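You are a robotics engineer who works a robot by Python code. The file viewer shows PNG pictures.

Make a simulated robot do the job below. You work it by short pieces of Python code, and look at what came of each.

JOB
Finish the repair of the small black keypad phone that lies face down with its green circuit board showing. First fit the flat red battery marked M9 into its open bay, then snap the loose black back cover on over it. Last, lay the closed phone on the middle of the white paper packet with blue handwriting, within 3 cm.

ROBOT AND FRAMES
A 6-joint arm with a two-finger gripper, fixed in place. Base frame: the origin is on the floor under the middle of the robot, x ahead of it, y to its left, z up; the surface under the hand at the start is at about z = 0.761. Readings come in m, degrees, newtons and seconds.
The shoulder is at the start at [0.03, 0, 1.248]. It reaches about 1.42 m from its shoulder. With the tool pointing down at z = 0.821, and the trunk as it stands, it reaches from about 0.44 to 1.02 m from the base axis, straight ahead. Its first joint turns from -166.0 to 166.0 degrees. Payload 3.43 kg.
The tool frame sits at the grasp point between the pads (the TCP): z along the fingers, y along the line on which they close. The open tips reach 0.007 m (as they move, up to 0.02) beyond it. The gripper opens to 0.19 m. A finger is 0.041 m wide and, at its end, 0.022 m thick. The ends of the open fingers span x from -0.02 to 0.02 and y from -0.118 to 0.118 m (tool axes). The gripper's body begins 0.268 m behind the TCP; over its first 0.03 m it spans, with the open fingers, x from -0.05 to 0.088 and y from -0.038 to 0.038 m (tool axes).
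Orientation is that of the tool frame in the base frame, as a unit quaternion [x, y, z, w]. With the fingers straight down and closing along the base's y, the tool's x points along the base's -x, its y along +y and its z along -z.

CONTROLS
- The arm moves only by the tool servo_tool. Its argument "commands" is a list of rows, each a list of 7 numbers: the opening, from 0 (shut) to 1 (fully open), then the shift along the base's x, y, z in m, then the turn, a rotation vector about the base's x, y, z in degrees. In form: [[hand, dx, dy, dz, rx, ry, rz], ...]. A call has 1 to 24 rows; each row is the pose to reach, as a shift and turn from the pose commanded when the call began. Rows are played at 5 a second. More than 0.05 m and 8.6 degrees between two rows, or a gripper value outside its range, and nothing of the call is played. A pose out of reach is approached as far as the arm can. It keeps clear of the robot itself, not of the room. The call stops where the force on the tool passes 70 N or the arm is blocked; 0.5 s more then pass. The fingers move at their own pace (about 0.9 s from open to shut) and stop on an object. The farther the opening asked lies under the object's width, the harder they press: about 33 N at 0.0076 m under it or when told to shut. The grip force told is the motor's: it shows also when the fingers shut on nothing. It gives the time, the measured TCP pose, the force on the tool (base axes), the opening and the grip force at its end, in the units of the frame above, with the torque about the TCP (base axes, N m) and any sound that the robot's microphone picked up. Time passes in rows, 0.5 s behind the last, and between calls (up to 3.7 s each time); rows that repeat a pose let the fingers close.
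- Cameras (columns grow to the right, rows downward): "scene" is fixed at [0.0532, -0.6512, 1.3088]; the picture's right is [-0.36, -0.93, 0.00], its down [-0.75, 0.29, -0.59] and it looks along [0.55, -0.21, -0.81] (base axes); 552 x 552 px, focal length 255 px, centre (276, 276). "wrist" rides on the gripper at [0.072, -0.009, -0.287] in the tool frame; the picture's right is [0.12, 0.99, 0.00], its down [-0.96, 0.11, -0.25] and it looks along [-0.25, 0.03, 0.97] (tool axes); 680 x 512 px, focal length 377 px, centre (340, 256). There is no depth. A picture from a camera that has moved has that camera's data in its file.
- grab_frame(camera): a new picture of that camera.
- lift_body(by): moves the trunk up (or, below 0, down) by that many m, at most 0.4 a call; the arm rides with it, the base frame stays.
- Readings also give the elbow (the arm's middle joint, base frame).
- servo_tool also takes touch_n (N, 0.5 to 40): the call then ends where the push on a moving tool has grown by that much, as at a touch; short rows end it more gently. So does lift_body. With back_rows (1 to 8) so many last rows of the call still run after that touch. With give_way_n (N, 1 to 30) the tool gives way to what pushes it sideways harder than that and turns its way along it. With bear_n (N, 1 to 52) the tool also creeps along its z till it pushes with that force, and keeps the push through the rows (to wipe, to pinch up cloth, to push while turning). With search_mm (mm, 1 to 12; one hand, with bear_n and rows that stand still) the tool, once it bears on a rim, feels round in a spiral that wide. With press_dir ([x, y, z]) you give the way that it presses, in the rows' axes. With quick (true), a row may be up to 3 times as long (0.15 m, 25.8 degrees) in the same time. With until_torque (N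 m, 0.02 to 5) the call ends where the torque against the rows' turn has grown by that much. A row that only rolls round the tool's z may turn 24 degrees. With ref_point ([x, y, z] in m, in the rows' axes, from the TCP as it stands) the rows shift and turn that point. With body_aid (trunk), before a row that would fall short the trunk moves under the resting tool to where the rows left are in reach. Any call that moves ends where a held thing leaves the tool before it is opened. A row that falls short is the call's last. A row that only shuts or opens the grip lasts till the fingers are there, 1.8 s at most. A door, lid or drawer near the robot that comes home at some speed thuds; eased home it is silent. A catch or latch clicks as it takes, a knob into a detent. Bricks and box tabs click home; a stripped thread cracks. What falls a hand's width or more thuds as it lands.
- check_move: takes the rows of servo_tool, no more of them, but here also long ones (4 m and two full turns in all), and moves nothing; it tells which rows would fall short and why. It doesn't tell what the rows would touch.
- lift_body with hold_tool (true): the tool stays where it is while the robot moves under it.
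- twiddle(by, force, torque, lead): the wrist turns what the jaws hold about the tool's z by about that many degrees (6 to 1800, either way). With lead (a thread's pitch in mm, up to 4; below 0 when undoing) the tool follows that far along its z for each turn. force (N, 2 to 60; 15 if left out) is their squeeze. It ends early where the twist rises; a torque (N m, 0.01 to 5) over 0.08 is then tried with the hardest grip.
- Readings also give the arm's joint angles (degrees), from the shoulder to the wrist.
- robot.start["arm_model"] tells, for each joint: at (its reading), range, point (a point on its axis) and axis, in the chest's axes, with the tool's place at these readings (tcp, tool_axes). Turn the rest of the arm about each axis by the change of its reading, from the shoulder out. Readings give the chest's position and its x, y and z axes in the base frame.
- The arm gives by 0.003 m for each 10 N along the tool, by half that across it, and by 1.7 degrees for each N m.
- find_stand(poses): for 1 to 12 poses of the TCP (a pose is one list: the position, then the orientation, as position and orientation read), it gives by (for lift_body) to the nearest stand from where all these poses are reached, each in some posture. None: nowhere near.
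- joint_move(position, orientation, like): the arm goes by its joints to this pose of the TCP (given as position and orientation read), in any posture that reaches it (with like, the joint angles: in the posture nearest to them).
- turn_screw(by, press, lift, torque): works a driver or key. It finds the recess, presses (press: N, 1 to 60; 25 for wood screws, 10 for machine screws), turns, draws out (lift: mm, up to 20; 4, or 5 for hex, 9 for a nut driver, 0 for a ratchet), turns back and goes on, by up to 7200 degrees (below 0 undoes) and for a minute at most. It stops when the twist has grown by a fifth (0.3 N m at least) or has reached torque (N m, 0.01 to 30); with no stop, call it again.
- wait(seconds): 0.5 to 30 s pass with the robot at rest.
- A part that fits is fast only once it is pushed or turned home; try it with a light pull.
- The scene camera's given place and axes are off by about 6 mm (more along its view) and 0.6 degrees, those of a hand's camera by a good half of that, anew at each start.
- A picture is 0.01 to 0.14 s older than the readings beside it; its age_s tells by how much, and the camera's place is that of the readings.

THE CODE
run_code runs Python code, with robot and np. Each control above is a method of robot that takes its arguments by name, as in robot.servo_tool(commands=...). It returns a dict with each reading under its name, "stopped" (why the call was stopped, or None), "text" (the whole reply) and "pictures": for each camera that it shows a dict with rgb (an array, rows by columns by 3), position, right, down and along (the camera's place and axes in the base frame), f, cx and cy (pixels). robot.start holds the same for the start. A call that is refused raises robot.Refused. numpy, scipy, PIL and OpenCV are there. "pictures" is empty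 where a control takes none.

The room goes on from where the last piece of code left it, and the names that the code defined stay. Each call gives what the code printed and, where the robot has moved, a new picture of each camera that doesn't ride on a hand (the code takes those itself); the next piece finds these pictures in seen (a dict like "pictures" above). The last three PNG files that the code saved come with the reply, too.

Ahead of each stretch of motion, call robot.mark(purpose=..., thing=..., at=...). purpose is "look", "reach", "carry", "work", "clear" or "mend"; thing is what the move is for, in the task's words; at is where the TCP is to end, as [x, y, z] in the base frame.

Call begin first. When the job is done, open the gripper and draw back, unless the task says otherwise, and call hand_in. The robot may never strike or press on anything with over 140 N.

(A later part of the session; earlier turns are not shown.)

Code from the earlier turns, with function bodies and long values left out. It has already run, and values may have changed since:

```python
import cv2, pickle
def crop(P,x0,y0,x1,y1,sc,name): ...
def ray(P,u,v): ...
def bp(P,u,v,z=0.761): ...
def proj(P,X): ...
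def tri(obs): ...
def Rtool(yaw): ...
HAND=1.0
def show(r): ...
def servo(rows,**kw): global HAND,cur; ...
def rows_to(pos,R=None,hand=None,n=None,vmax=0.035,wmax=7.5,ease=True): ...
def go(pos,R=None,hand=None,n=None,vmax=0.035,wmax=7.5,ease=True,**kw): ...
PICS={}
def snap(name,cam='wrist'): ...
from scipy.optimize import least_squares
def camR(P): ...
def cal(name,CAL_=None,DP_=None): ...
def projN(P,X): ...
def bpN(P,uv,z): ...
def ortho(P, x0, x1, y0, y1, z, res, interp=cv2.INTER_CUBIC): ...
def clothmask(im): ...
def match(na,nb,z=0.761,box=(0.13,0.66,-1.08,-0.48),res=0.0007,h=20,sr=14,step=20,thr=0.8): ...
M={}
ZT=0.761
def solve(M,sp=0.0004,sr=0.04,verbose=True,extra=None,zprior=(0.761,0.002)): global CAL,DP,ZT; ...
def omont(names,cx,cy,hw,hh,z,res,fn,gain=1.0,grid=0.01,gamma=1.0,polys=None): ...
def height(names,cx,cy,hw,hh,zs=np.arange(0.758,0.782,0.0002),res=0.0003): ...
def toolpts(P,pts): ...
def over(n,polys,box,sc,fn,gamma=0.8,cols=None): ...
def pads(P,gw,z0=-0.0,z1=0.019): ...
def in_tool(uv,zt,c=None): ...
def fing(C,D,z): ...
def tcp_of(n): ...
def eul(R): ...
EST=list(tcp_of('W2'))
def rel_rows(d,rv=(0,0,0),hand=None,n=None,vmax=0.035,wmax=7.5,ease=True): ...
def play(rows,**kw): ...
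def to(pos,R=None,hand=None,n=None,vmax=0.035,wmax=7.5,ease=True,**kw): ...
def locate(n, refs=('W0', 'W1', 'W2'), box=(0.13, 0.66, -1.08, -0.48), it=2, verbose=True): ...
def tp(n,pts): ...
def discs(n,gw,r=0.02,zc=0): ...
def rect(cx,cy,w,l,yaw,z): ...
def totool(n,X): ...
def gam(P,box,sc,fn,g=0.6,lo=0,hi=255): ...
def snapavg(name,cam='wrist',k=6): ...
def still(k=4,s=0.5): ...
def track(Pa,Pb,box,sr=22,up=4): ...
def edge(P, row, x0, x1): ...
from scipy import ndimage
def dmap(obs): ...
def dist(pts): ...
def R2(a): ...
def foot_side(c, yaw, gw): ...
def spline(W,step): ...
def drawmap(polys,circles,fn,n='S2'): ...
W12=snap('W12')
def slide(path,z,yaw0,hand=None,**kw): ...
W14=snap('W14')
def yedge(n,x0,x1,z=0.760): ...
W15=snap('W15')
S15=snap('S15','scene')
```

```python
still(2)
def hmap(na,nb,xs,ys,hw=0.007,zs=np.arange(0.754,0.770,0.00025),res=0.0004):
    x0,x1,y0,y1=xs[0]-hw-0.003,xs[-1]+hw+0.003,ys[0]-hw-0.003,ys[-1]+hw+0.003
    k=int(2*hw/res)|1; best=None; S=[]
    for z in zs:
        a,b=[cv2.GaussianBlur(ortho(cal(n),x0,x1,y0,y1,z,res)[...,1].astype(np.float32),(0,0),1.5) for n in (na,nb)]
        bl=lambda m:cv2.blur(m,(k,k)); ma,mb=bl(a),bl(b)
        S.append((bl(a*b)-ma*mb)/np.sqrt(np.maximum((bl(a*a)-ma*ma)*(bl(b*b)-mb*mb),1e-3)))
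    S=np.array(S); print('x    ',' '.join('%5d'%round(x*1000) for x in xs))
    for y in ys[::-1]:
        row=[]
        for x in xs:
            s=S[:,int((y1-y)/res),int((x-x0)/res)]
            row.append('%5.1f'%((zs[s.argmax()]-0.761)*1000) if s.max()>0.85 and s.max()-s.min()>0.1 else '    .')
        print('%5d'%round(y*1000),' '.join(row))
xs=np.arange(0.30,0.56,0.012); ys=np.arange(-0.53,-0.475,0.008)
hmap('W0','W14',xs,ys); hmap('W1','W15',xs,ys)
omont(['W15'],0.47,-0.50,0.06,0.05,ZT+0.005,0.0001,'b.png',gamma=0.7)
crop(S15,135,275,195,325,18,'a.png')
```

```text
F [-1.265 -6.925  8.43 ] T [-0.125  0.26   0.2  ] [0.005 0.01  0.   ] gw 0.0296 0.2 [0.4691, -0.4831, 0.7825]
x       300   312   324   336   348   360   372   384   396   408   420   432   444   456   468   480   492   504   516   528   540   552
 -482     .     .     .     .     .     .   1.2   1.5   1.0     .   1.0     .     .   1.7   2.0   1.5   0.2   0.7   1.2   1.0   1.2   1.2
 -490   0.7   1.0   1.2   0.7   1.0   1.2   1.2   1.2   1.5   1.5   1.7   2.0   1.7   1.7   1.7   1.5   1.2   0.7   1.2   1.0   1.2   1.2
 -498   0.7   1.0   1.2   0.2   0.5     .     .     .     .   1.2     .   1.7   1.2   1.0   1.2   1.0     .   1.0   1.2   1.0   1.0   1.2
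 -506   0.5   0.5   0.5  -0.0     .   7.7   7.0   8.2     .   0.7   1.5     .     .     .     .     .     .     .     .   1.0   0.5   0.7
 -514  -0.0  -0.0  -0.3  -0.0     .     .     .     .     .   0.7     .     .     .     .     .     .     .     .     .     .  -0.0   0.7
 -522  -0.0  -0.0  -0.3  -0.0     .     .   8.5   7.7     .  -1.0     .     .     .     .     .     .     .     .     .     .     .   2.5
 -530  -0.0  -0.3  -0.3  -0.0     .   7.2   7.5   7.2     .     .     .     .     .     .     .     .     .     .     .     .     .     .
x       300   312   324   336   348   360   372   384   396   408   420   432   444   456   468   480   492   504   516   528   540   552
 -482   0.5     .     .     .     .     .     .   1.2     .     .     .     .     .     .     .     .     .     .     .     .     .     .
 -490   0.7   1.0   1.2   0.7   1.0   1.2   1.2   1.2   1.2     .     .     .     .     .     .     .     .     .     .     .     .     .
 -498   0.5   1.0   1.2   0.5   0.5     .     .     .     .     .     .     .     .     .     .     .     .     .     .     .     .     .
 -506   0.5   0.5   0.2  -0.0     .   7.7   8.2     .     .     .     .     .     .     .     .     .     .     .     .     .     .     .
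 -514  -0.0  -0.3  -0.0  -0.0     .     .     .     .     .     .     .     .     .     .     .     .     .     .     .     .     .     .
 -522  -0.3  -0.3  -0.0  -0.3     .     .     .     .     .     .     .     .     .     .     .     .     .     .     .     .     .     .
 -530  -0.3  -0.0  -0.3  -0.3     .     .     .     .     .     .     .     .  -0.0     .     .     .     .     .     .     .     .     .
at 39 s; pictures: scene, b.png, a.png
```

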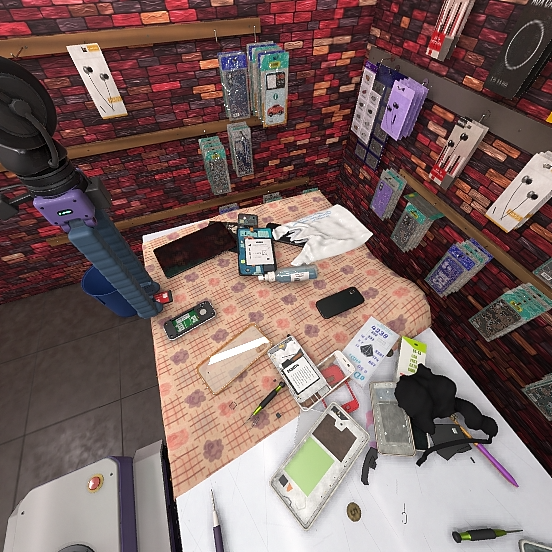

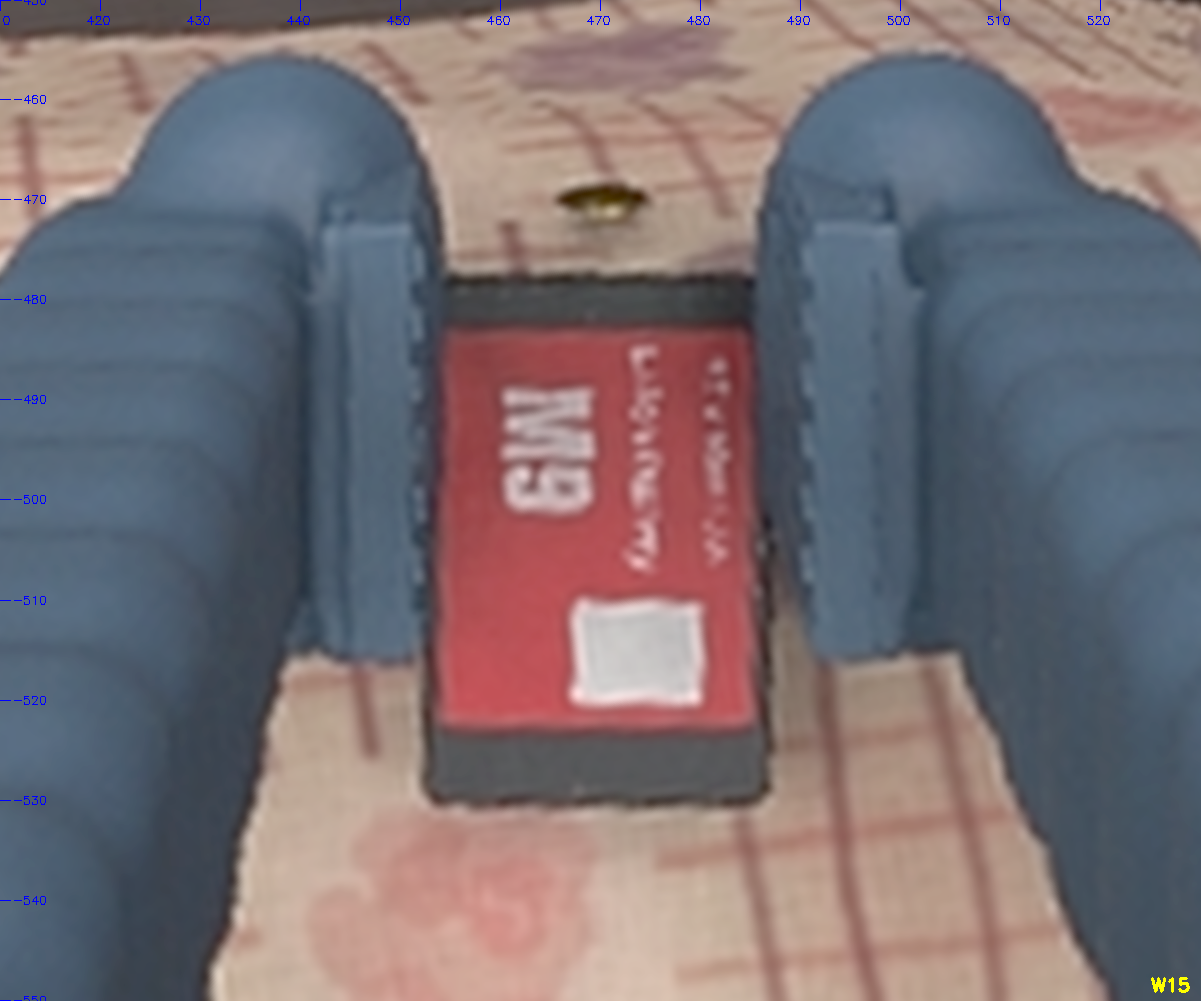

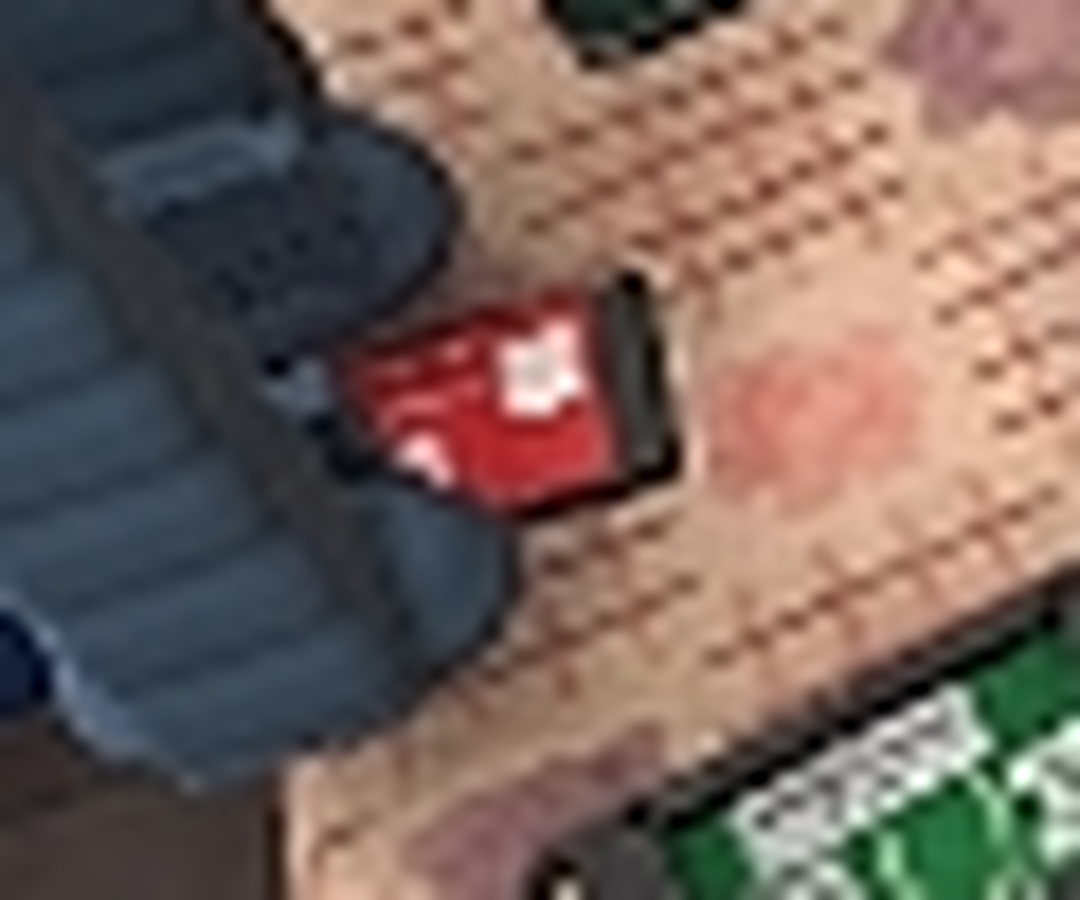

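```python
robot.mark(purpose='mend',thing='flat red battery marked M9',at=[0.470,-0.4635,0.782])
h=0.0268/0.19
rows=[[h,0,-0.001,0.0012,0,0,0],[h,0,-0.001,0.0012,0,0,0]]+[[h,0,y,0.0012,0,0,0] for y in np.linspace(0.002,0.016,5)]
r=play(rows)
W16=snap('W16');S16=snap('S16','scene');locate('W16',refs=('W0','W1','W14'));still(2)
omont(['W16'],0.47,-0.485,0.06,0.05,ZT+0.007,0.0001,'b.png',gamma=0.7)
crop(S16,130,275,190,325,18,'a.png')
```

```text
{'time': 41.1, 'position': [0.468, -0.4656, 0.7827], 'force': [-0.7, -0.7, 5.2], 'ft_torque': [-0.08, 0.19, 0.02], 'grip_width': 0.0268, 'grip_force': 0.4, 'stopped': None} rot [ -0.24  -0.57 -90.08]
    ['joint angles: [46.3, 48.4, 0.0, 113.0, -1.6, 18.2, 45.3]', "joints allow a turn about the tool's z of: [130.0, -210.0]"]
    EST [ 0.4698 -0.4638  0.7807] [  0.     0.   -90.05]
W16 n 209 tcp [ 0.4691 -0.4623  0.7822] [ -0.2022  -0.751  -90.1964] res 0.04463132704657312
F [-0.62  -2.51   5.385] T [-0.17   0.13   0.065] [0.    0.02  0.015] gw 0.0261 0.3 [0.468, -0.4655, 0.7826]
at 42 s; pictures: scene, b.png, a.png
```

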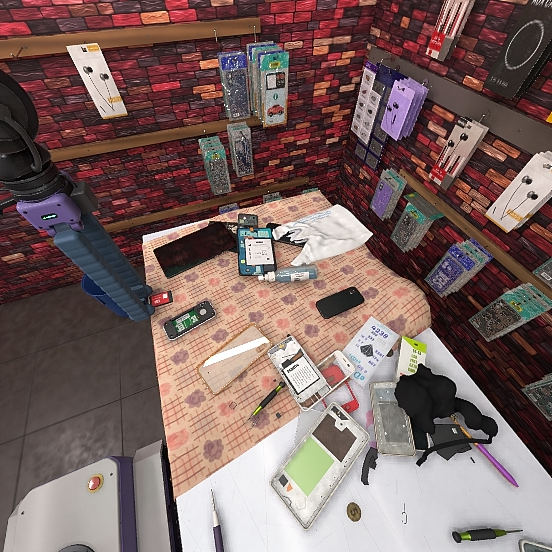

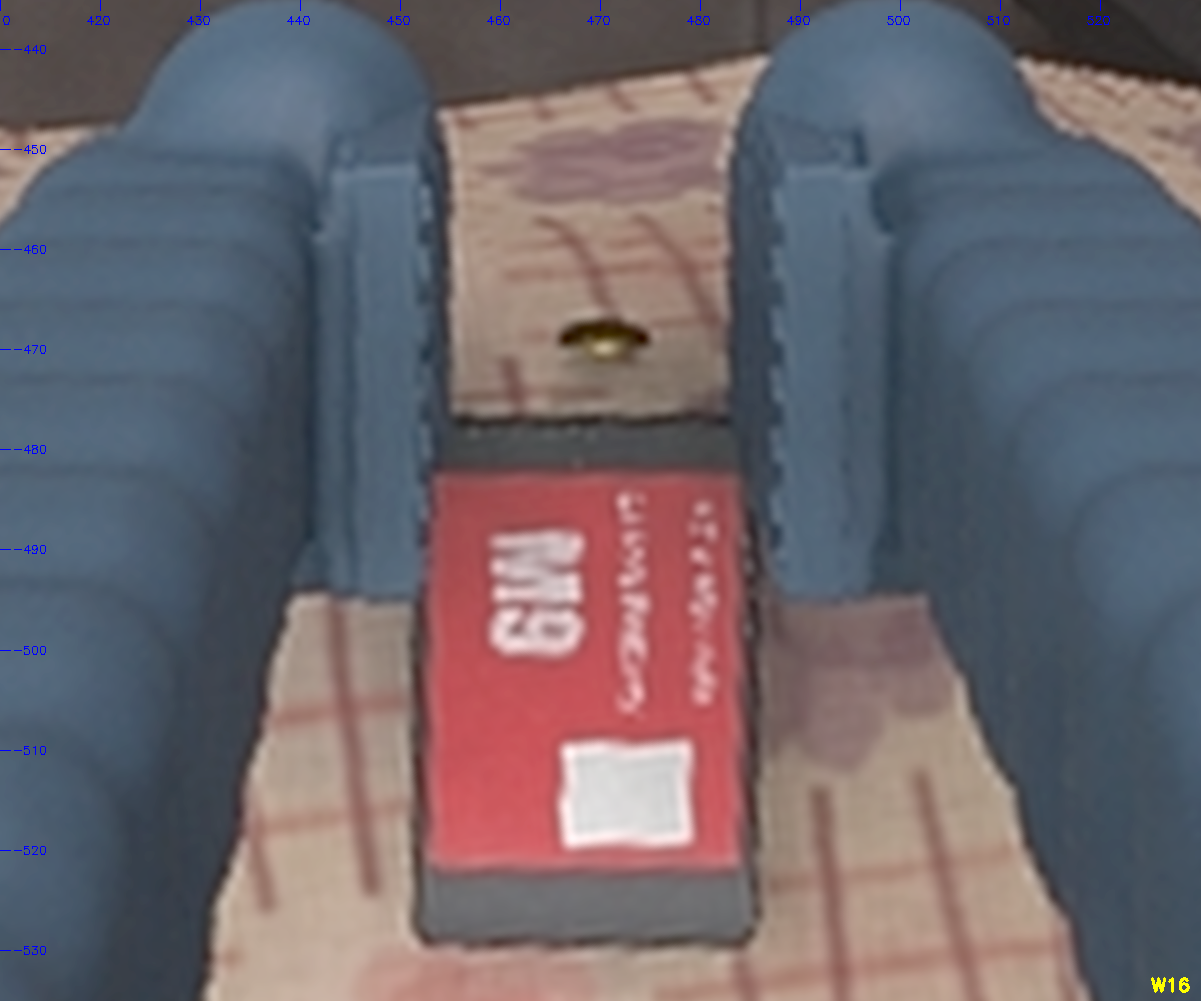

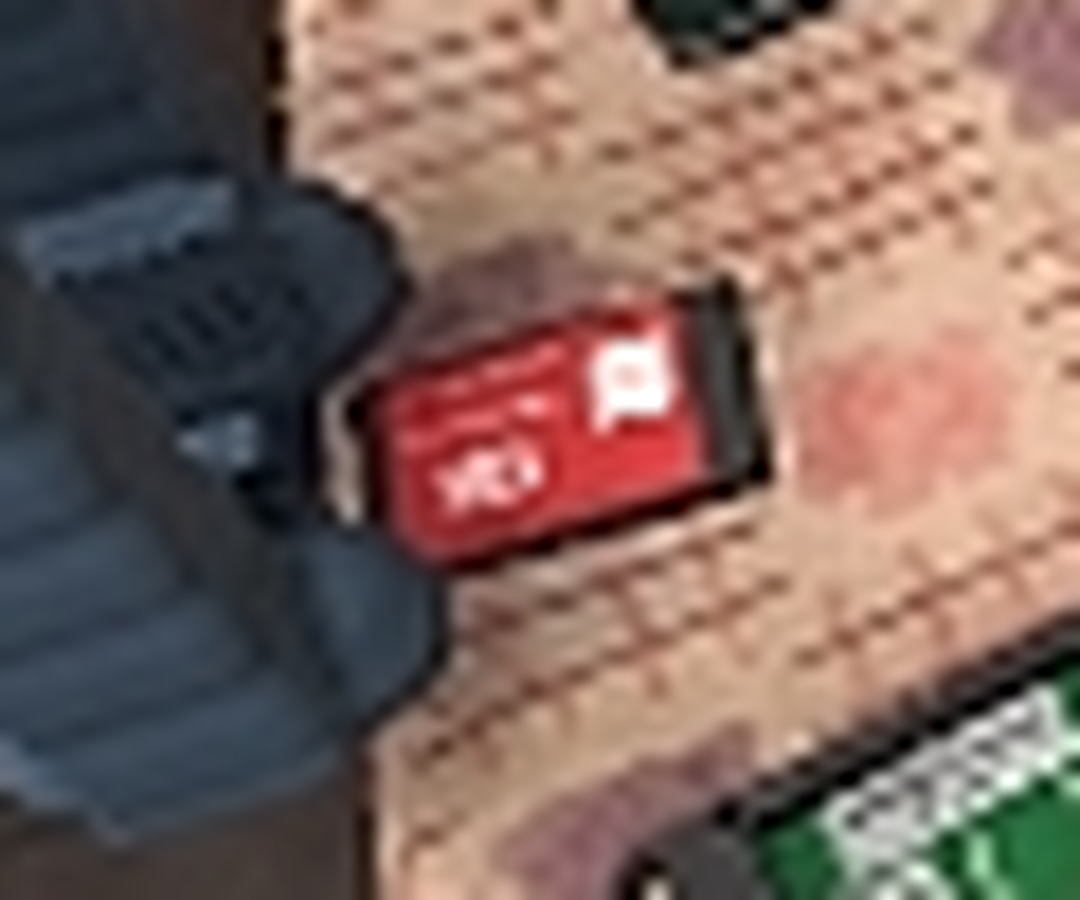

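```python
S16=snapavg('S16','scene',4)
for lab,a in dict(front=(0.468,-0.493,0.011,0.009),rear=(0.470,-0.515,0.010,0.009),whole=(0.468,-0.505,0.012,0.019)).items():
    print(lab,[height(pr,*a,zs=np.arange(0.76,0.774,0.0001)) for pr in (('W16','S16'),)])
print('ref',height(('W3','S0'),0.308,-0.815,0.011,0.009,zs=np.arange(0.76,0.774,0.0001)),height(('W3','S0'),0.310,-0.835,0.010,0.009,zs=np.arange(0.76,0.774,0.0001)))
print('cloth behind',height(('W16','S16'),0.46,-0.545,0.012,0.012,zs=np.arange(0.755,0.774,0.0001)))
xs=np.arange(0.12,0.68,0.02); ys=np.arange(-0.522,-0.475,0.008)
hmap('W0','W15',xs,ys);hmap('W0','W16',xs,ys);hmap('W0','S2',xs,ys,hw=0.009)
```

```text
front [(np.float64(0.7661), np.float64(0.878))]
rear [(np.float64(0.7665), np.float64(0.964))]
whole [(np.float64(0.7664), np.float64(0.938))]
ref (np.float64(0.7652), np.float64(0.869)) (np.float64(0.7656), np.float64(0.963))
cloth behind (np.float64(0.7617), np.float64(0.846))
x       120   140   160   180   200   220   240   260   280   300   320   340   360   380   400   420   440   460   480   500   520   540   560   580   600   620   640   660   680
 -482     .     .     .     .     .   0.2  -1.0   0.7   0.7     .     .     .     .   1.2     .     .     .     .     .     .     .     .   1.5     .     .     .   0.7   0.5  -1.0
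 -490     .     .     .     .  -0.0   0.5   1.0   1.0   0.7   0.7   1.2   1.0   1.2   1.2     .     .     .     .     .     .     .     .   1.5   1.5   1.2   1.5   1.0   0.7   0.5
 -498     .     .     .     .  -0.0   0.5   0.7   0.5   0.2   0.7   1.2   0.2     .     .     .     .     .     .     .     .     .     .     .   1.2   1.0   1.0     .   0.5   0.5
 -506     .     .     .     .  -0.3   0.2   0.2  -0.0  -0.0   0.5   0.2  -0.0   7.7   7.2     .     .     .     .     .     .     .     .     .   0.5   1.0   3.0   8.0   0.5   0.5
 -514     .     .     .     .  -0.3  -0.0  -0.0  -0.0  -0.3  -0.0  -0.3  -0.0     .     .     .     .     .     .     .     .     .     .     .   1.2   3.2   9.0   9.0   0.7   0.7
 -522     .     .     .     .  -0.3  -0.0  -0.3  -0.3  -0.3  -0.0  -0.3  -0.0     .     .     .     .     .     .     .     .     .     .     .     .     .     .   9.0   1.2   0.7
x       120   140   160   180   200   220   240   260   280   300   320   340   360   380   400   420   440   460   480   500   520   540   560   580   600   620   640   660   680
 -482     .     .     .     .   0.5   0.2  -1.0   0.7   0.7     .     .     .     .     .     .     .     .     .     .     .     .     .     .     .     .     .   0.7   0.5  -1.0
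 -490     .     .     .     .   0.2   0.5   1.0   1.0   0.7   0.7   1.2   1.0   1.0     .     .     .     .     .     .     .     .     .     .   1.2   1.5   1.5   1.0   0.7   0.5
 -498     .     .     .     .  -0.0   0.5   0.7   0.5   0.2   0.5   1.2   0.2     .     .     .     .     .     .     .     .     .     .     .     .   1.0   1.0     .   0.5   0.2
 -506     .     .     .     .  -0.3   0.2   0.2  -0.0  -0.0   0.5   0.2  -0.0   7.7     .     .     .     .     .     .  -0.5     .     .     .     .   1.2   2.5   7.7   0.5   0.2
 -514     .     .     .     .  -0.3  -0.0  -0.0  -0.0  -0.3  -0.0  -0.3  -0.0     .     .     .     .     .     .     .   0.2     .     .     .     .     .   9.0   8.7   0.7   0.5
 -522     .     .     .     .  -0.3  -0.3  -0.3  -0.3  -0.3  -0.0  -0.3  -0.0     .     .     .     .  -0.0     .     .  -0.0     .     .     .     .     .     .   9.0   1.0   0.7
x       120   140   160   180   200   220   240   260   280   300   320   340   360   380   400   420   440   460   480   500   520   540   560   580   600   620   640   660   680
 -482     .     .     .     .     .     .  -0.3   0.7   1.0     .     .     .     .   1.5   3.2   4.7   3.5   4.2     .  -1.5   4.2   8.0   5.7   1.0     .   5.7   7.2   4.2   8.5
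 -490   0.7   1.2   1.2   0.7   0.7   0.7   1.5   1.7   1.0   1.0   1.7   1.0   1.2   2.5   2.2  -0.8   1.7   2.5   1.5   2.5  -0.0     .   9.0     .  -1.0     .     .   5.5     .
 -498   0.5   0.2   1.0   0.2   0.5   0.7   1.5   0.5   0.5   0.7   1.7   0.7     .   4.7   6.5  -0.3   1.7   1.2   1.5   1.7  -3.8     .   9.0   3.0     .   3.0     .  -7.0     .
 -506   0.2   0.2   0.2  -0.3   0.5   0.5   0.5   0.2  -0.0   0.2   0.7   0.2   7.5   6.0   9.0  -0.0   2.0   1.0   1.0     .   0.2     .     .     .     .     .     .  -6.5     .
 -514  -0.0   0.2  -0.3  -0.0   0.2   0.2   0.2   0.2   0.2  -0.0   0.2  -0.0   8.5     .   9.0   0.5   1.2   0.2   1.5   1.7   0.7   0.5     .     .     .   6.5   7.7  -4.8   7.0
 -522  -0.0  -0.0  -0.0  -0.0   0.2   0.2  -0.0  -0.0   0.2  -0.3   0.5   0.2     .   7.5   9.0   2.2  -1.0   0.2   0.5   2.0   7.5     .     .   4.7     .     .   8.2  -2.8   8.7
at 42 s; pictures: none, as the robot has not moved
```

```python
EST[0]=np.array([0.4698,-0.4636,0.7807])
robot.mark(purpose='mend',thing='flat red battery marked M9',at=[0.4686,-0.538,0.781])
P0=EST[0].copy()
way=[(0.17,0.4695,-0.4636,0.786),(0.17,0.469,-0.472,0.792),(0.12,0.4686,-0.497,0.794),(0.07,0.4686,-0.527,0.794),(0.03,0.4686,-0.552,0.793),(0.02,0.4686,-0.564,0.789),(0.02,0.4686,-0.565,0.783),(0.02,0.4686,-0.562,0.7812)]
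r=play([[w[0],*(np.array(w[1:])-P0),0,0,0] for w in way])
W17=snap('W17');locate('W17',refs=('W0','W1','W14'))
r=play(rel_rows([0,0.024,0],n=12,ease=False),touch_n=2.5)
W18=snap('W18');S18=snap('S18','scene');locate('W18',refs=('W0','W1','W14'))
omont(['W17','W18'],0.47,-0.51,0.04,0.06,ZT+0.005,0.00012,'b.png',gamma=0.7)
```

```text
{'time': 44.2, 'position': [0.4694, -0.5633, 0.7814], 'force': [-0.5, 1.0, 0.4], 'ft_torque': [0.02, 0.01, 0.02], 'grip_width': 0.0036, 'grip_force': 0.1, 'stopped': None} rot [  0.32   0.   -90.16]
    ['joint angles: [52.2, 52.2, 0.0, 101.1, 0.7, 26.6, 37.3]', "joints allow a turn about the tool's z of: [130.0, -210.0]"]
    EST [ 0.4686 -0.562   0.7812] [  0.     0.   -90.05]
W17 n 179 tcp [ 0.4694 -0.561   0.7816] [  0.2643  -0.0499 -90.1579] res 0.07170732261982873
{'time': 46.0, 'position': [0.4679, -0.5547, 0.7817], 'force': [-0.8, 0.0, 0.9], 'ft_torque': [-0.02, 0.0, 0.01], 'grip_width': 0.0036, 'grip_force': 0.0, 'stopped': "stopped in row 6: the force on the tool changed by as much as was asked; the commanded pose now lies on the row's line, as far along as the tool got"} rot [  0.32   0.   -90.16]
    ['joint angles: [51.9, 51.8, 0.0, 102.2, 0.7, 25.8, 37.6]', "joints allow a turn about the tool's z of: [130.0, -210.0]", "stopped in row 6: the force on the tool changed by as much as was asked; the commanded pose now lies on the row's line, as far along as the tool got"]
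    EST [ 0.4679 -0.5547  0.7817] [  0.3242   0.0005 -90.1621]
W18 n 173 tcp [ 0.4687 -0.5525  0.7811] [  0.196   -0.0144 -90.1286] res 0.06120870707778651
at 46 s; pictures: scene, b.png
```

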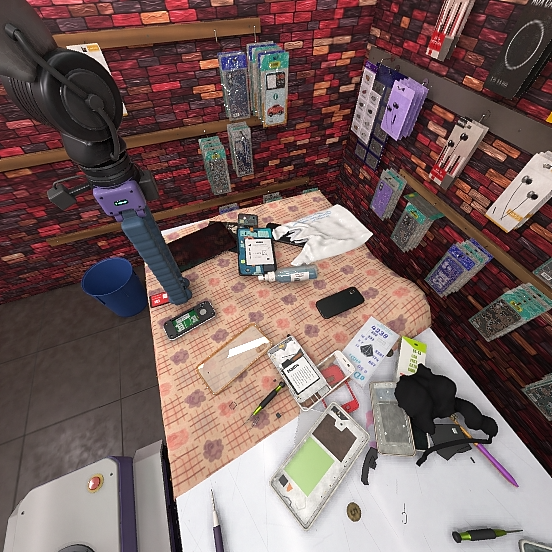

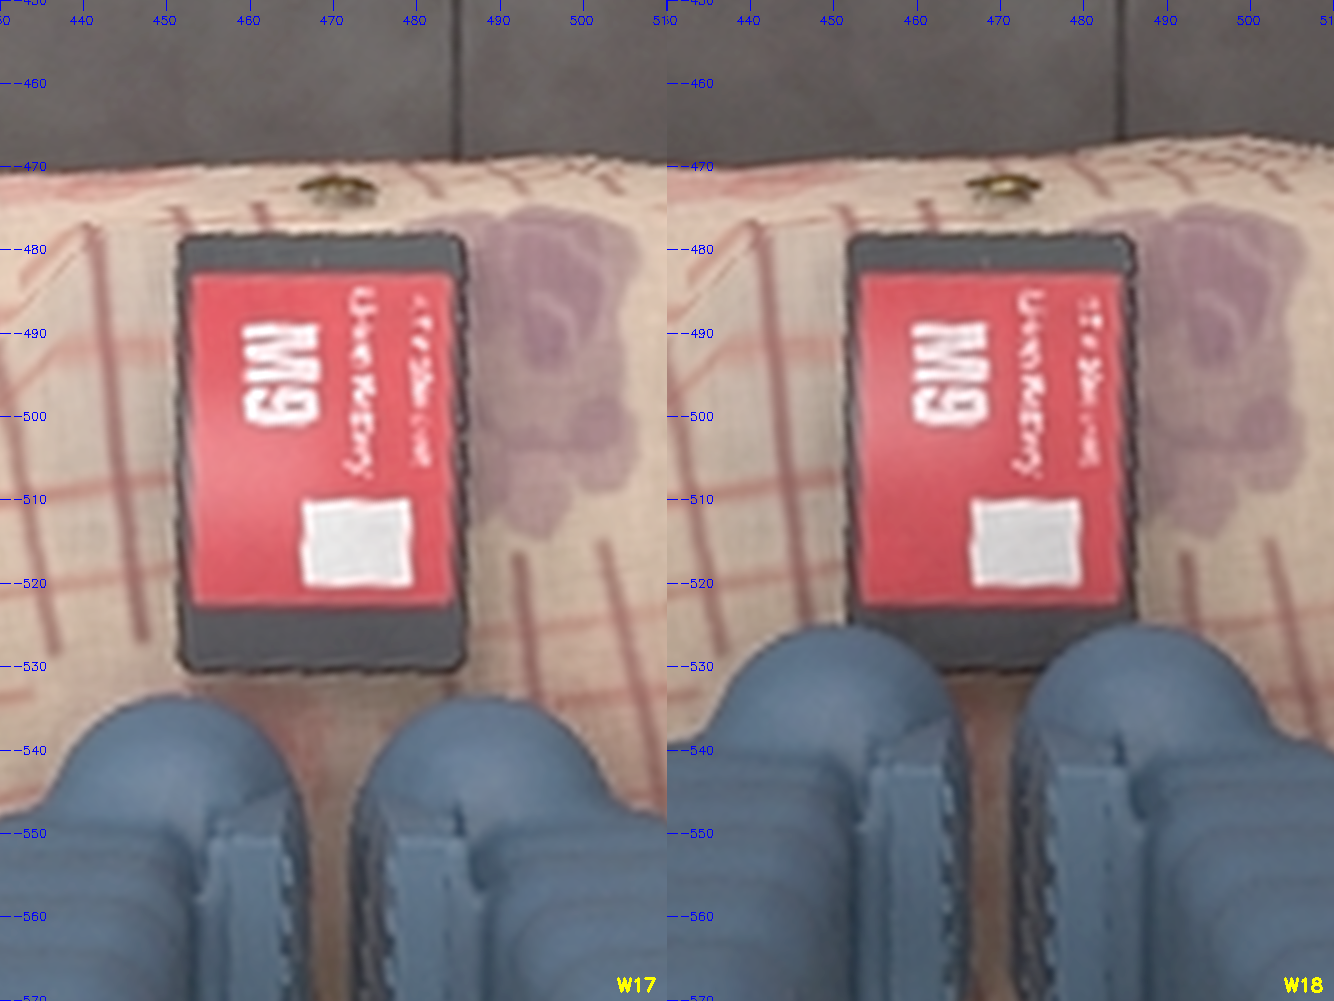

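```python
r=play(rel_rows([0,0.0025,0],n=3,ease=False)+[[HAND,0,0.0025,0,0,0,0]])
W19=snap('W19');locate('W19',refs=('W0','W1','W14'));still(3)
omont(['W18','W19'],0.47,-0.51,0.04,0.06,ZT+0.005,0.00012,'b.png',gamma=0.7)
```

```text
{'time': 46.9, 'position': [0.4687, -0.553, 0.7825], 'force': [0.3, -3.0, 1.4], 'ft_torque': [-0.01, -0.01, 0.01], 'grip_width': 0.0036, 'grip_force': 0.0, 'stopped': None} rot [  0.24  -0.08 -90.16]
    ['joint angles: [51.7, 51.6, 0.0, 102.5, 0.5, 25.5, 37.9]', "joints allow a turn about the tool's z of: [130.0, -210.0]"]
    EST [ 0.4679 -0.5522  0.7817] [  0.3242   0.0005 -90.1621]
W19 n 178 tcp [ 0.4692 -0.5512  0.7825] [  0.2678  -0.181  -90.087 ] res 0.06468046863389894
F [ 0.1333 -2.6367  2.98  ] T [0.05   0.0067 0.0233] [0.0942 0.1109 0.045 ] gw 0.0033 0.1 [0.4687, -0.5526, 0.783]
at 49 s; pictures: scene, b.png
```

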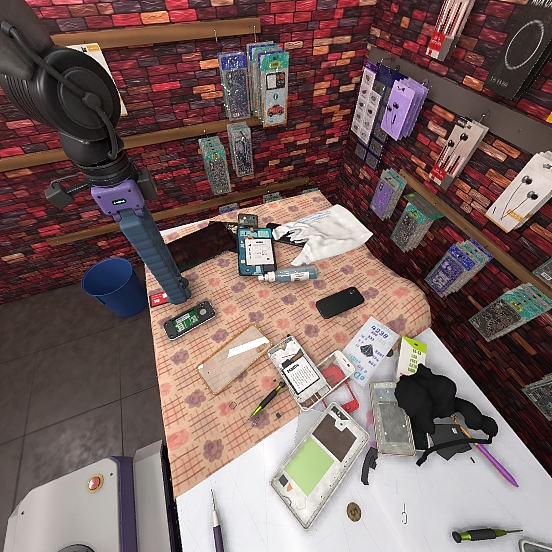

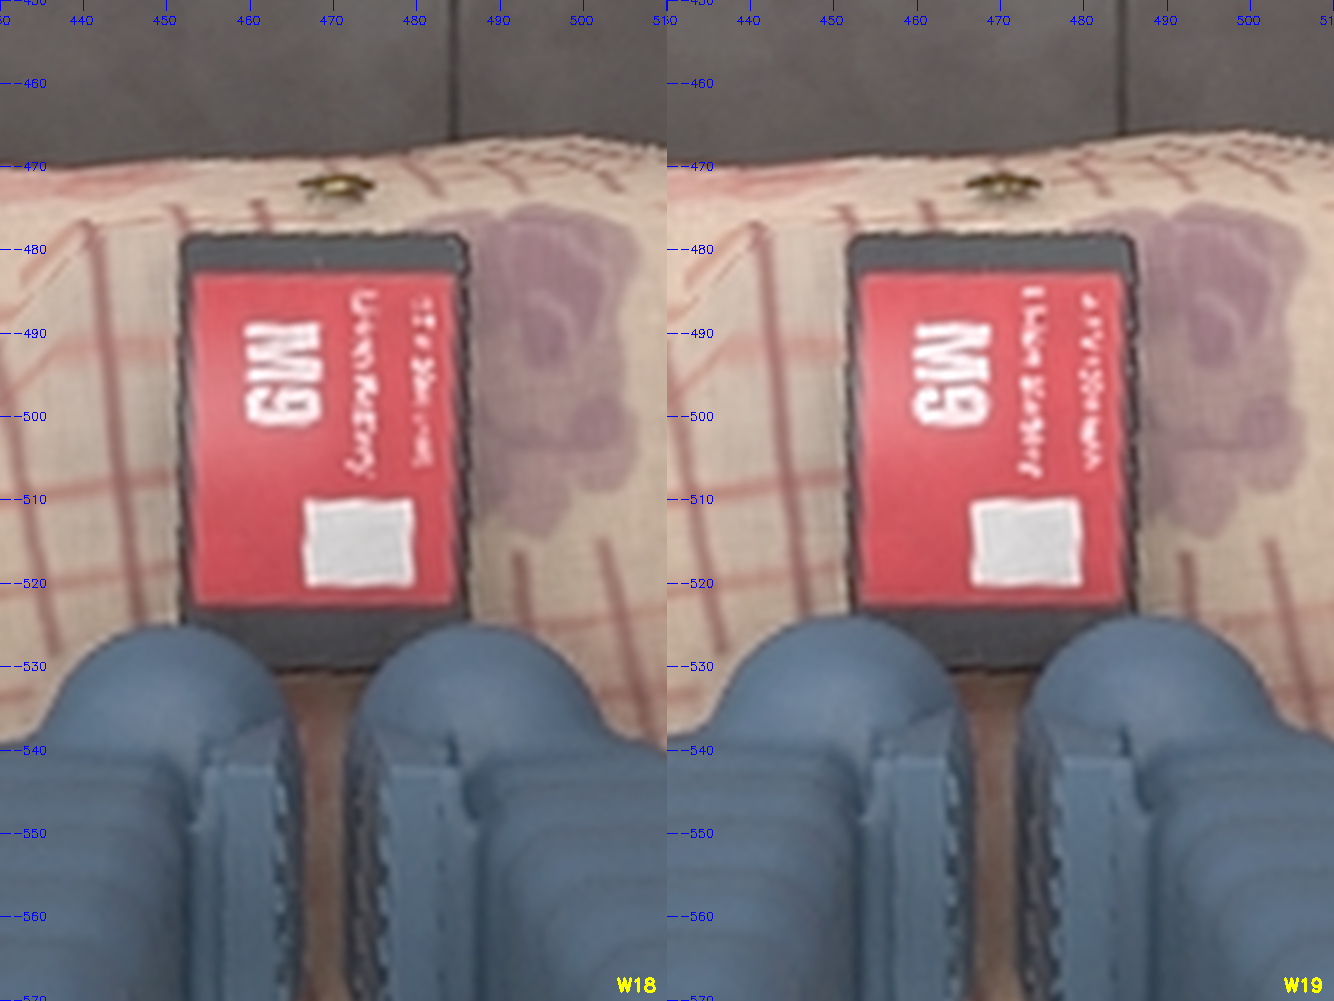

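```python
omont(['W0'],0.16,-0.56,0.26,0.12,ZT,0.00033,'a.png',grid=0.02)
omont(['S2'],0.06,-0.56,0.36,0.12,ZT,0.00045,'b.png',grid=0.04)
xs=np.arange(0.426,0.52,0.006); ys=np.arange(-0.492,-0.472,0.004)
hmap('W15','W17',xs,ys,hw=0.004);hmap('W14','W17',xs,ys,hw=0.004)
gam(W15,(0,130,340,300),5,'c.png',1.0,60,230)
```

```text
x       426   432   438   444   450   456   462   468   474   480   486   492   498   504   510   516
 -472     .     .     .     .     .     .     .     .     .     .     .     .     .     .     .     .
 -476     .     .     .     .     .     .   2.0     .   1.5   1.7     .     .     .     .     .     .
 -480     .     .     .     .     .   2.7   2.7   2.5   2.7   3.0   4.0     .     .     .     .     .
 -484     .     .     .     .     .     .     .     .     .     .     .     .     .     .     .     .
 -488     .     .     .     .     .     .   5.0   5.5     .     .     .     .     .     .     .     .
 -492     .     .     .     .     .     .   4.7   5.5     .     .     .     .     .     .     .     .
x       426   432   438   444   450   456   462   468   474   480   486   492   498   504   510   516
 -472     .     .     .     .     .     .     .     .  -7.0  -6.5     .  -5.3  -6.8     .     .     .
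 -476  -2.0  -4.0  -1.3  -1.3     .     .     .     .     .     .     .  -2.0  -1.0  -0.5  -0.3  -2.3
 -480     .     .     .     .   9.0     .     .     .     .     .     .     .   1.5     .   0.7   0.5
 -484     .   2.2     .     .     .     .     .     .     .     .     .     .   2.5     .   0.5   1.2
 -488   2.7   3.0     .     .     .     .     .     .     .     .     .     .   1.7     .  -6.8   0.5
 -492     .     .     .     .     .     .     .     .     .     .     .     .   1.5     .     .   3.2
at 49 s; pictures: a.png, b.png, c.png
```

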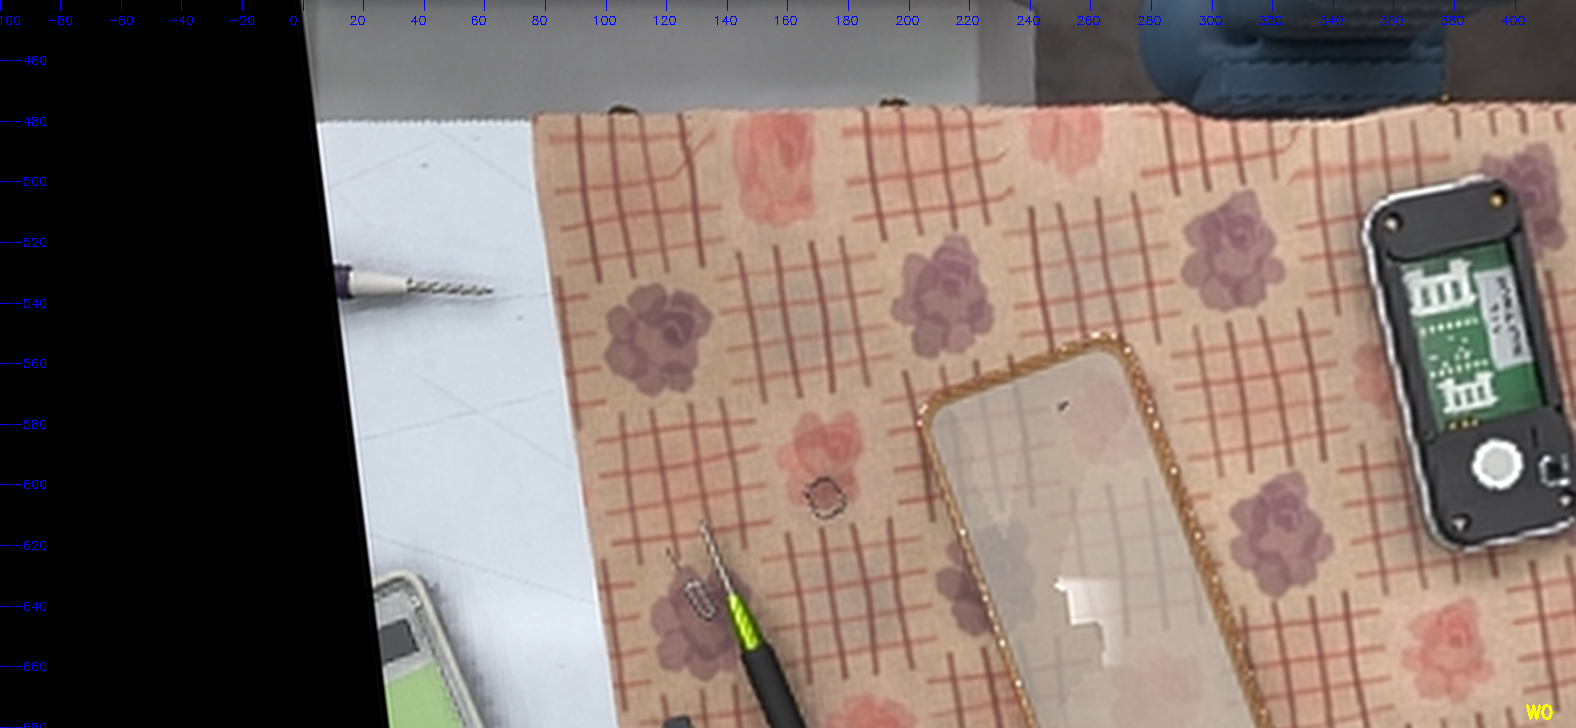

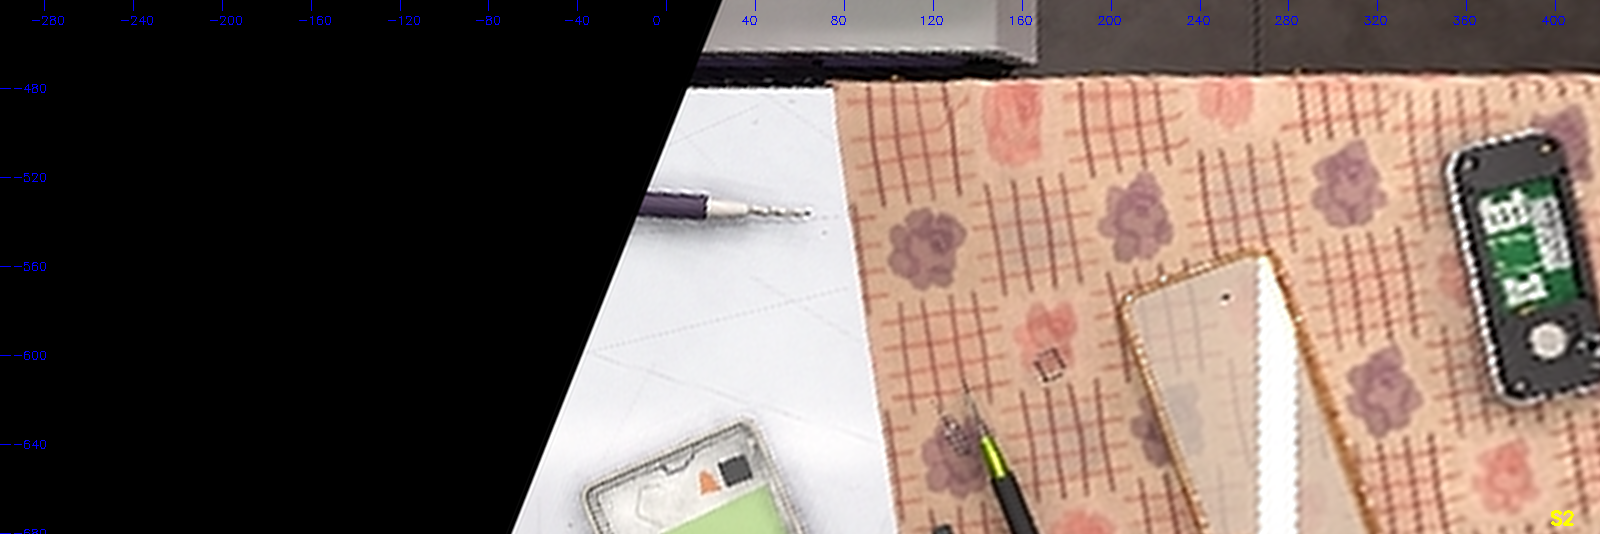

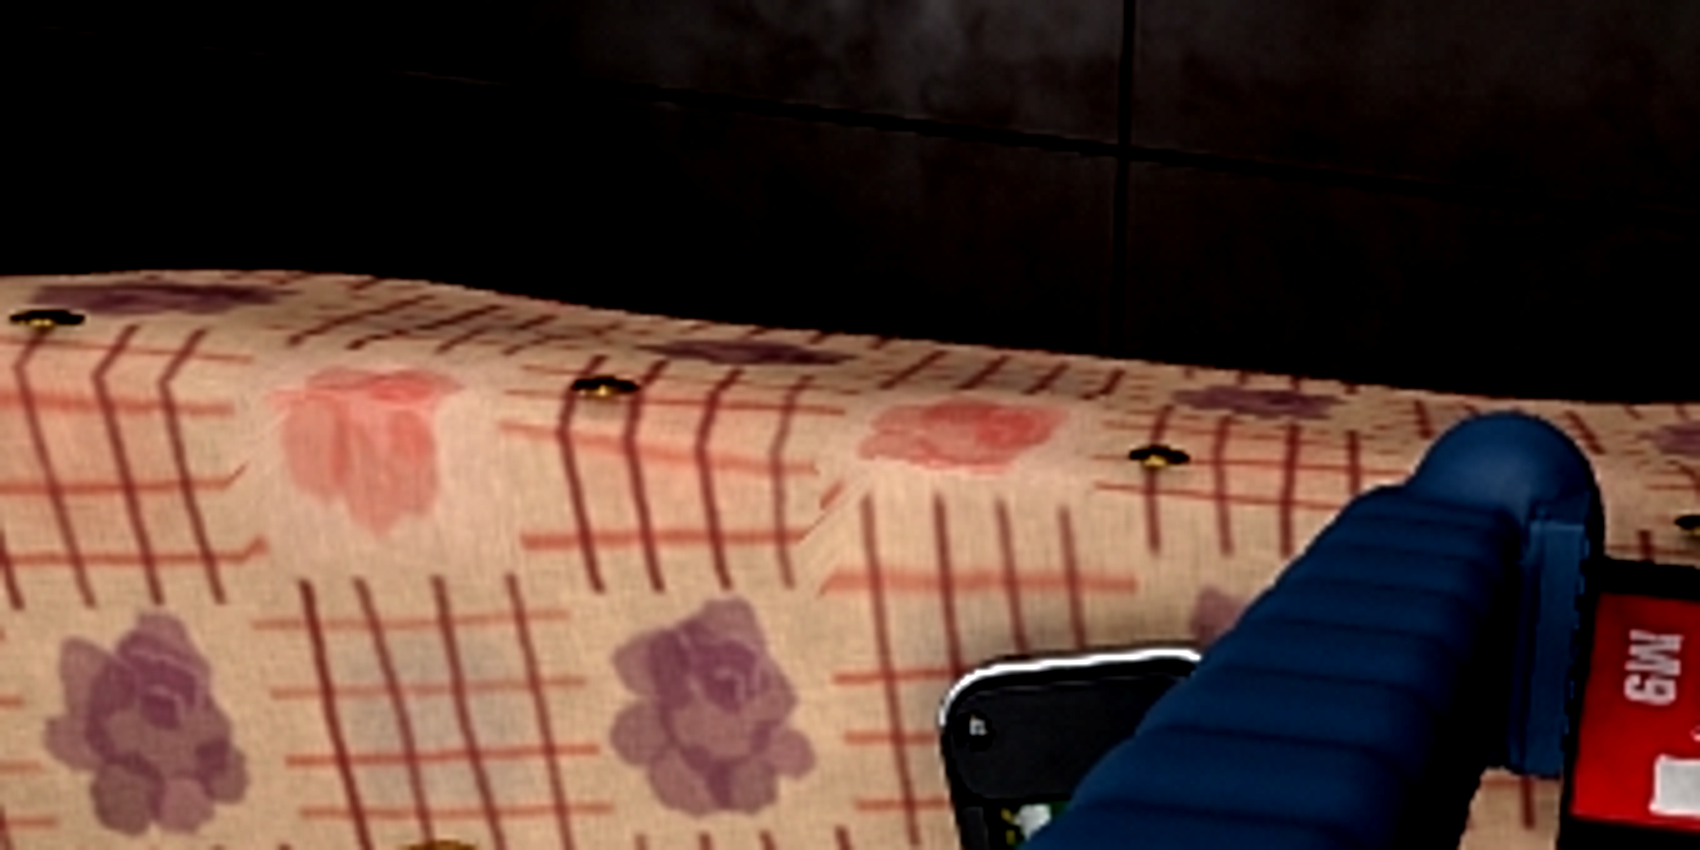

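```python
for n in ('W4','W5','W6','W7','W8','W9','W10','W12'): locate(n,refs=('W2','W3'),box=(0.13,0.5,-1.0,-0.65),verbose=False)
def labimg(n,cx,cy,z=0.766):
    im=ortho(cal(n),cx-0.022,cx+0.022,cy-0.032,cy+0.032,z,0.0002).astype(np.float32)
    g=lambda m:cv2.GaussianBlur(m,(0,0),3)
    return g(im)
def regis(n,cx,cy,ref=None):
    a=REF; b=labimg(n,cx,cy)
    Y,X=np.mgrid[0:a.shape[0],0:a.shape[1]]; X=X-a.shape[1]/2; Y=Y-a.shape[0]/2
    m=(abs(X)<58)&(abs(Y)<122)
    xs,ys=X[m],Y[m]
    ch=lambda im:[im[...,0]-im[...,1],im[...,1]]
    A=[c[m] for c in ch(a)]; Bc=ch(b)
    basis=np.stack([np.ones_like(xs),xs/58,ys/122,(ys/122)**2,(ys/122)**3],1)
    def f(p):
        u=xs+p[0]+p[2]*xs+p[3]*ys+a.shape[1]/2; v=ys+p[1]+p[4]*xs+p[5]*ys+a.shape[0]/2; r=[]
        for Ac,c in zip(A,Bc):
            s=ndimage.map_coordinates(c,[v,u],order=1,mode='nearest')
            D=np.hstack([basis,basis*Ac[:,None]]); r.append(s-D@np.linalg.lstsq(D,s,rcond=None)[0])
        return np.concatenate(r)
    p=least_squares(f,np.zeros(6),x_scale=[1,1,.01,.01,.01,.01],diff_step=None).x
    t=tcp_of(n)[0]; bx=cx+p[0]*0.0002; gw=PICS[n]['gw']
    print(n,'c %.4f %.4f'%(bx,cy-p[1]*0.0002),'sx %.3f sy %.3f'%(p[2],p[5]),'yaw %.2f shear %.2f'%(np.degrees(p[3]),np.degrees(p[3]+p[4])),'tcp',t,'gw',gw,'ovL %.1f ovR %.1f'%((t[0]-gw/2-bx+0.017)*1e3,(bx+0.017-t[0]-gw/2)*1e3))
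omont(['W3'],0.308,-0.824,0.022,0.032,0.766,0.0001,'a.png',gamma=0.7,polys=[rect(0.3081,-0.8236,0.034,0.053,-0.2,0.766)])
REF=labimg('W3',0.3081,-0.8236)
for n in ('W2','W3','W4','W5','W6','W7','W8','W9','W10','W12'): regis(n,0.3081,-0.8236)
regis('W13',0.357,-0.748);regis('W14',0.4717,-0.5385);regis('W15',0.4695,-0.5042);regis('W16',0.4685,-0.5042);regis('W17',0.4687,-0.5042);regis('W19',0.4687,-0.5042)
```

```text
W2 c 0.3081 -0.8236 sx -0.010 sy 0.007 yaw 0.35 shear -0.11 tcp [ 0.3052 -0.8258  0.8308] gw 0.0611 ovL -16.4 ovR -10.7
W3 c 0.3081 -0.8236 sx 0.000 sy 0.000 yaw 0.00 shear 0.00 tcp [ 0.3096 -0.8226  0.7799] gw 0.0469 ovL -5.0 ovR -7.9
W4 c 0.3084 -0.8238 sx -0.005 sy 0.001 yaw 0.01 shear -0.65 tcp [ 0.3092 -0.8222  0.7819] gw 0.0288 ovL 3.4 ovR 1.8
W5 c 0.3081 -0.8247 sx -0.027 sy 0.003 yaw -0.24 shear 0.27 tcp [ 0.3095 -0.8228  0.7839] gw 0.0241 ovL 6.3 ovR 3.6
W6 c 0.3078 -0.8243 sx 0.000 sy 0.000 yaw 0.41 shear -0.02 tcp [ 0.3081 -0.8234  0.7801] gw 0.0402 ovL -2.8 ovR -3.4
W7 c 0.3077 -0.8245 sx -0.010 sy 0.003 yaw 0.37 shear 0.21 tcp [ 0.3089 -0.8235  0.7823] gw 0.0278 ovL 4.4 ovR 1.8
W8 c 0.3069 -0.8248 sx -0.008 sy -0.000 yaw 0.67 shear 0.17 tcp [ 0.3077 -0.824   0.7802] gw 0.0323 ovL 1.6 ovR 0.1
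W9 c 0.3072 -0.8247 sx -0.011 sy -0.001 yaw 0.61 shear -0.04 tcp [ 0.3074 -0.8239  0.7803] gw 0.0302 ovL 2.0 ovR 1.8
W10 c 0.3061 -0.8242 sx -0.015 sy 0.001 yaw 0.60 shear -0.42 tcp [ 0.3074 -0.8235  0.7847] gw 0.029 ovL 3.8 ovR 1.2
W12 c 0.3061 -0.8243 sx -0.006 sy 0.001 yaw 0.55 shear -0.10 tcp [ 0.3066 -0.8224  0.7807] gw 0.0295 ovL 2.7 ovR 1.8
W13 c 0.3570 -0.7469 sx -0.010 sy 0.003 yaw 0.77 shear -0.07 tcp [ 0.3575 -0.7448  0.781 ] gw 0.0299 ovL 2.6 ovR 1.5
W14 c 0.4718 -0.5377 sx -0.002 sy 0.007 yaw 0.74 shear 0.07 tcp [ 0.4723 -0.5354  0.7812] gw 0.0296 ovL 2.8 ovR 1.6
W15 c 0.4697 -0.5031 sx 0.001 sy 0.008 yaw 0.60 shear -0.09 tcp [ 0.4701 -0.4825  0.7829] gw 0.0296 ovL 2.6 ovR 1.8
W16 c 0.4686 -0.5031 sx 0.006 sy 0.010 yaw 0.48 shear -0.89 tcp [ 0.4691 -0.4623  0.7822] gw 0.0268 ovL 4.0 ovR 3.2
W17 c 0.4687 -0.5030 sx 0.001 sy 0.008 yaw 0.82 shear -0.11 tcp [ 0.4694 -0.561   0.7816] gw 0.0036 ovL 15.9 ovR 14.5
W19 c 0.4691 -0.5030 sx 0.005 sy 0.009 yaw 0.75 shear -0.19 tcp [ 0.4692 -0.5512  0.7825] gw 0.0036 ovL 15.3 ovR 15.1
at 49 s; pictures: a.png
```

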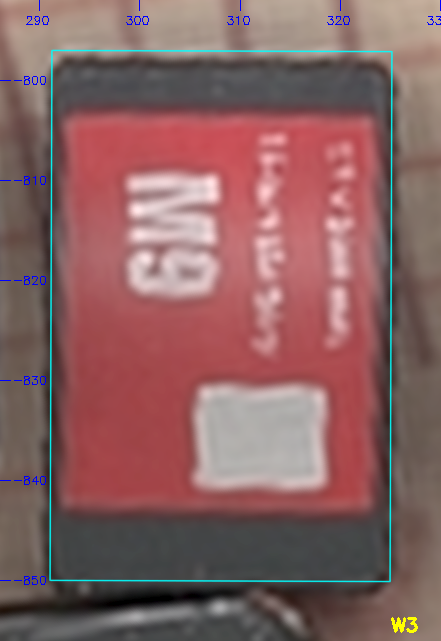

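```python
EST[0]=np.array([0.4687,-0.5500,0.7811]);EST[1]=Rtool(-90.1)
robot.mark(purpose='mend',thing='flat red battery marked M9',at=[0.4695,-0.506,0.780])
P0=EST[0].copy()
way=[(0.02,0.4687,-0.557,0.782),(0.21,0.469,-0.559,0.782),(0.21,0.4693,-0.552,0.782),(0.21,0.4693,-0.535,0.782),(0.21,0.4693,-0.517,0.782),(0.21,0.4693,-0.507,0.781),(0.21,0.4693,-0.506,0.779),(0.178,0.4693,-0.506,0.778),(0.178,0.4693,-0.506,0.775),(0.178,0.4693,-0.506,0.7725)]
r=play([[w[0],*(np.array(w[1:])-P0),0,0,0] for w in way])
W20=snap('W20');locate('W20',refs=('W0','W1','W14'));regis('W20',0.4687,-0.5042)
r=play([[0.0265/0.19,0,0,0,0,0,0]]*3)
W21=snap('W21');locate('W21',refs=('W0','W1','W14'));regis('W21',0.4687,-0.5042);still(2)
omont(['W20','W21'],0.47,-0.505,0.04,0.045,ZT+0.005,0.00012,'b.png',gamma=0.7)
```

```text
{'time': 50.9, 'position': [0.4692, -0.5076, 0.7807], 'force': [-2.3, -1.7, 20.7], 'ft_torque': [0.05, 0.23, 0.02], 'grip_width': 0.034, 'grip_force': 0.0, 'stopped': None} rot [ -0.08  -0.41 -90.  ]
    ['joint angles: [49.1, 50.2, 0.0, 107.8, -0.4, 21.7, 41.4]', "joints allow a turn about the tool's z of: [130.0, -210.0]"]
    EST [ 0.4693 -0.506   0.7725] [  0.    0.  -90.1]
W20 n 215 tcp [ 0.4698 -0.5064  0.7804] [  0.0001  -0.4816 -90.0786] res 0.0412617448083672
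W20 c 0.4687 -0.5034 sx -0.004 sy 0.006 yaw 0.74 shear -0.06 tcp [ 0.4698 -0.5064  0.7804] gw 0.034 ovL 1.1 ovR -1.1
{'time': 52.1, 'position': [0.4697, -0.5086, 0.7828], 'force': [-0.2, -0.7, 23.0], 'ft_torque': [0.0, 0.4, 0.08], 'grip_width': 0.0281, 'grip_force': 6.6, 'stopped': None} rot [ -0.57  -0.08 -90.08]
    ['mean force: [-0.35, -0.86, 21.98]', 'joint angles: [48.9, 50.3, 0.0, 107.1, -0.8, 22.8, 41.9]', "joints allow a turn about the tool's z of: [130.0, -210.0]"]
    EST [ 0.4693 -0.506   0.7725] [  0.    0.  -90.1]
W21 n 208 tcp [ 0.4703 -0.5062  0.7816] [ -0.4546  -0.1975 -90.1387] res 0.04180454190966251
W21 c 0.4694 -0.5032 sx -0.006 sy 0.006 yaw 0.57 shear 0.17 tcp [ 0.4703 -0.5062  0.7816] gw 0.0281 ovL 3.9 ovR 2.0
F [-0.27 -0.8  22.69] T [0.    0.38  0.015] [0.02  0.01  0.005] gw 0.0281 7.2 [0.4697, -0.5085, 0.7828]
at 53 s; pictures: scene, b.png
```

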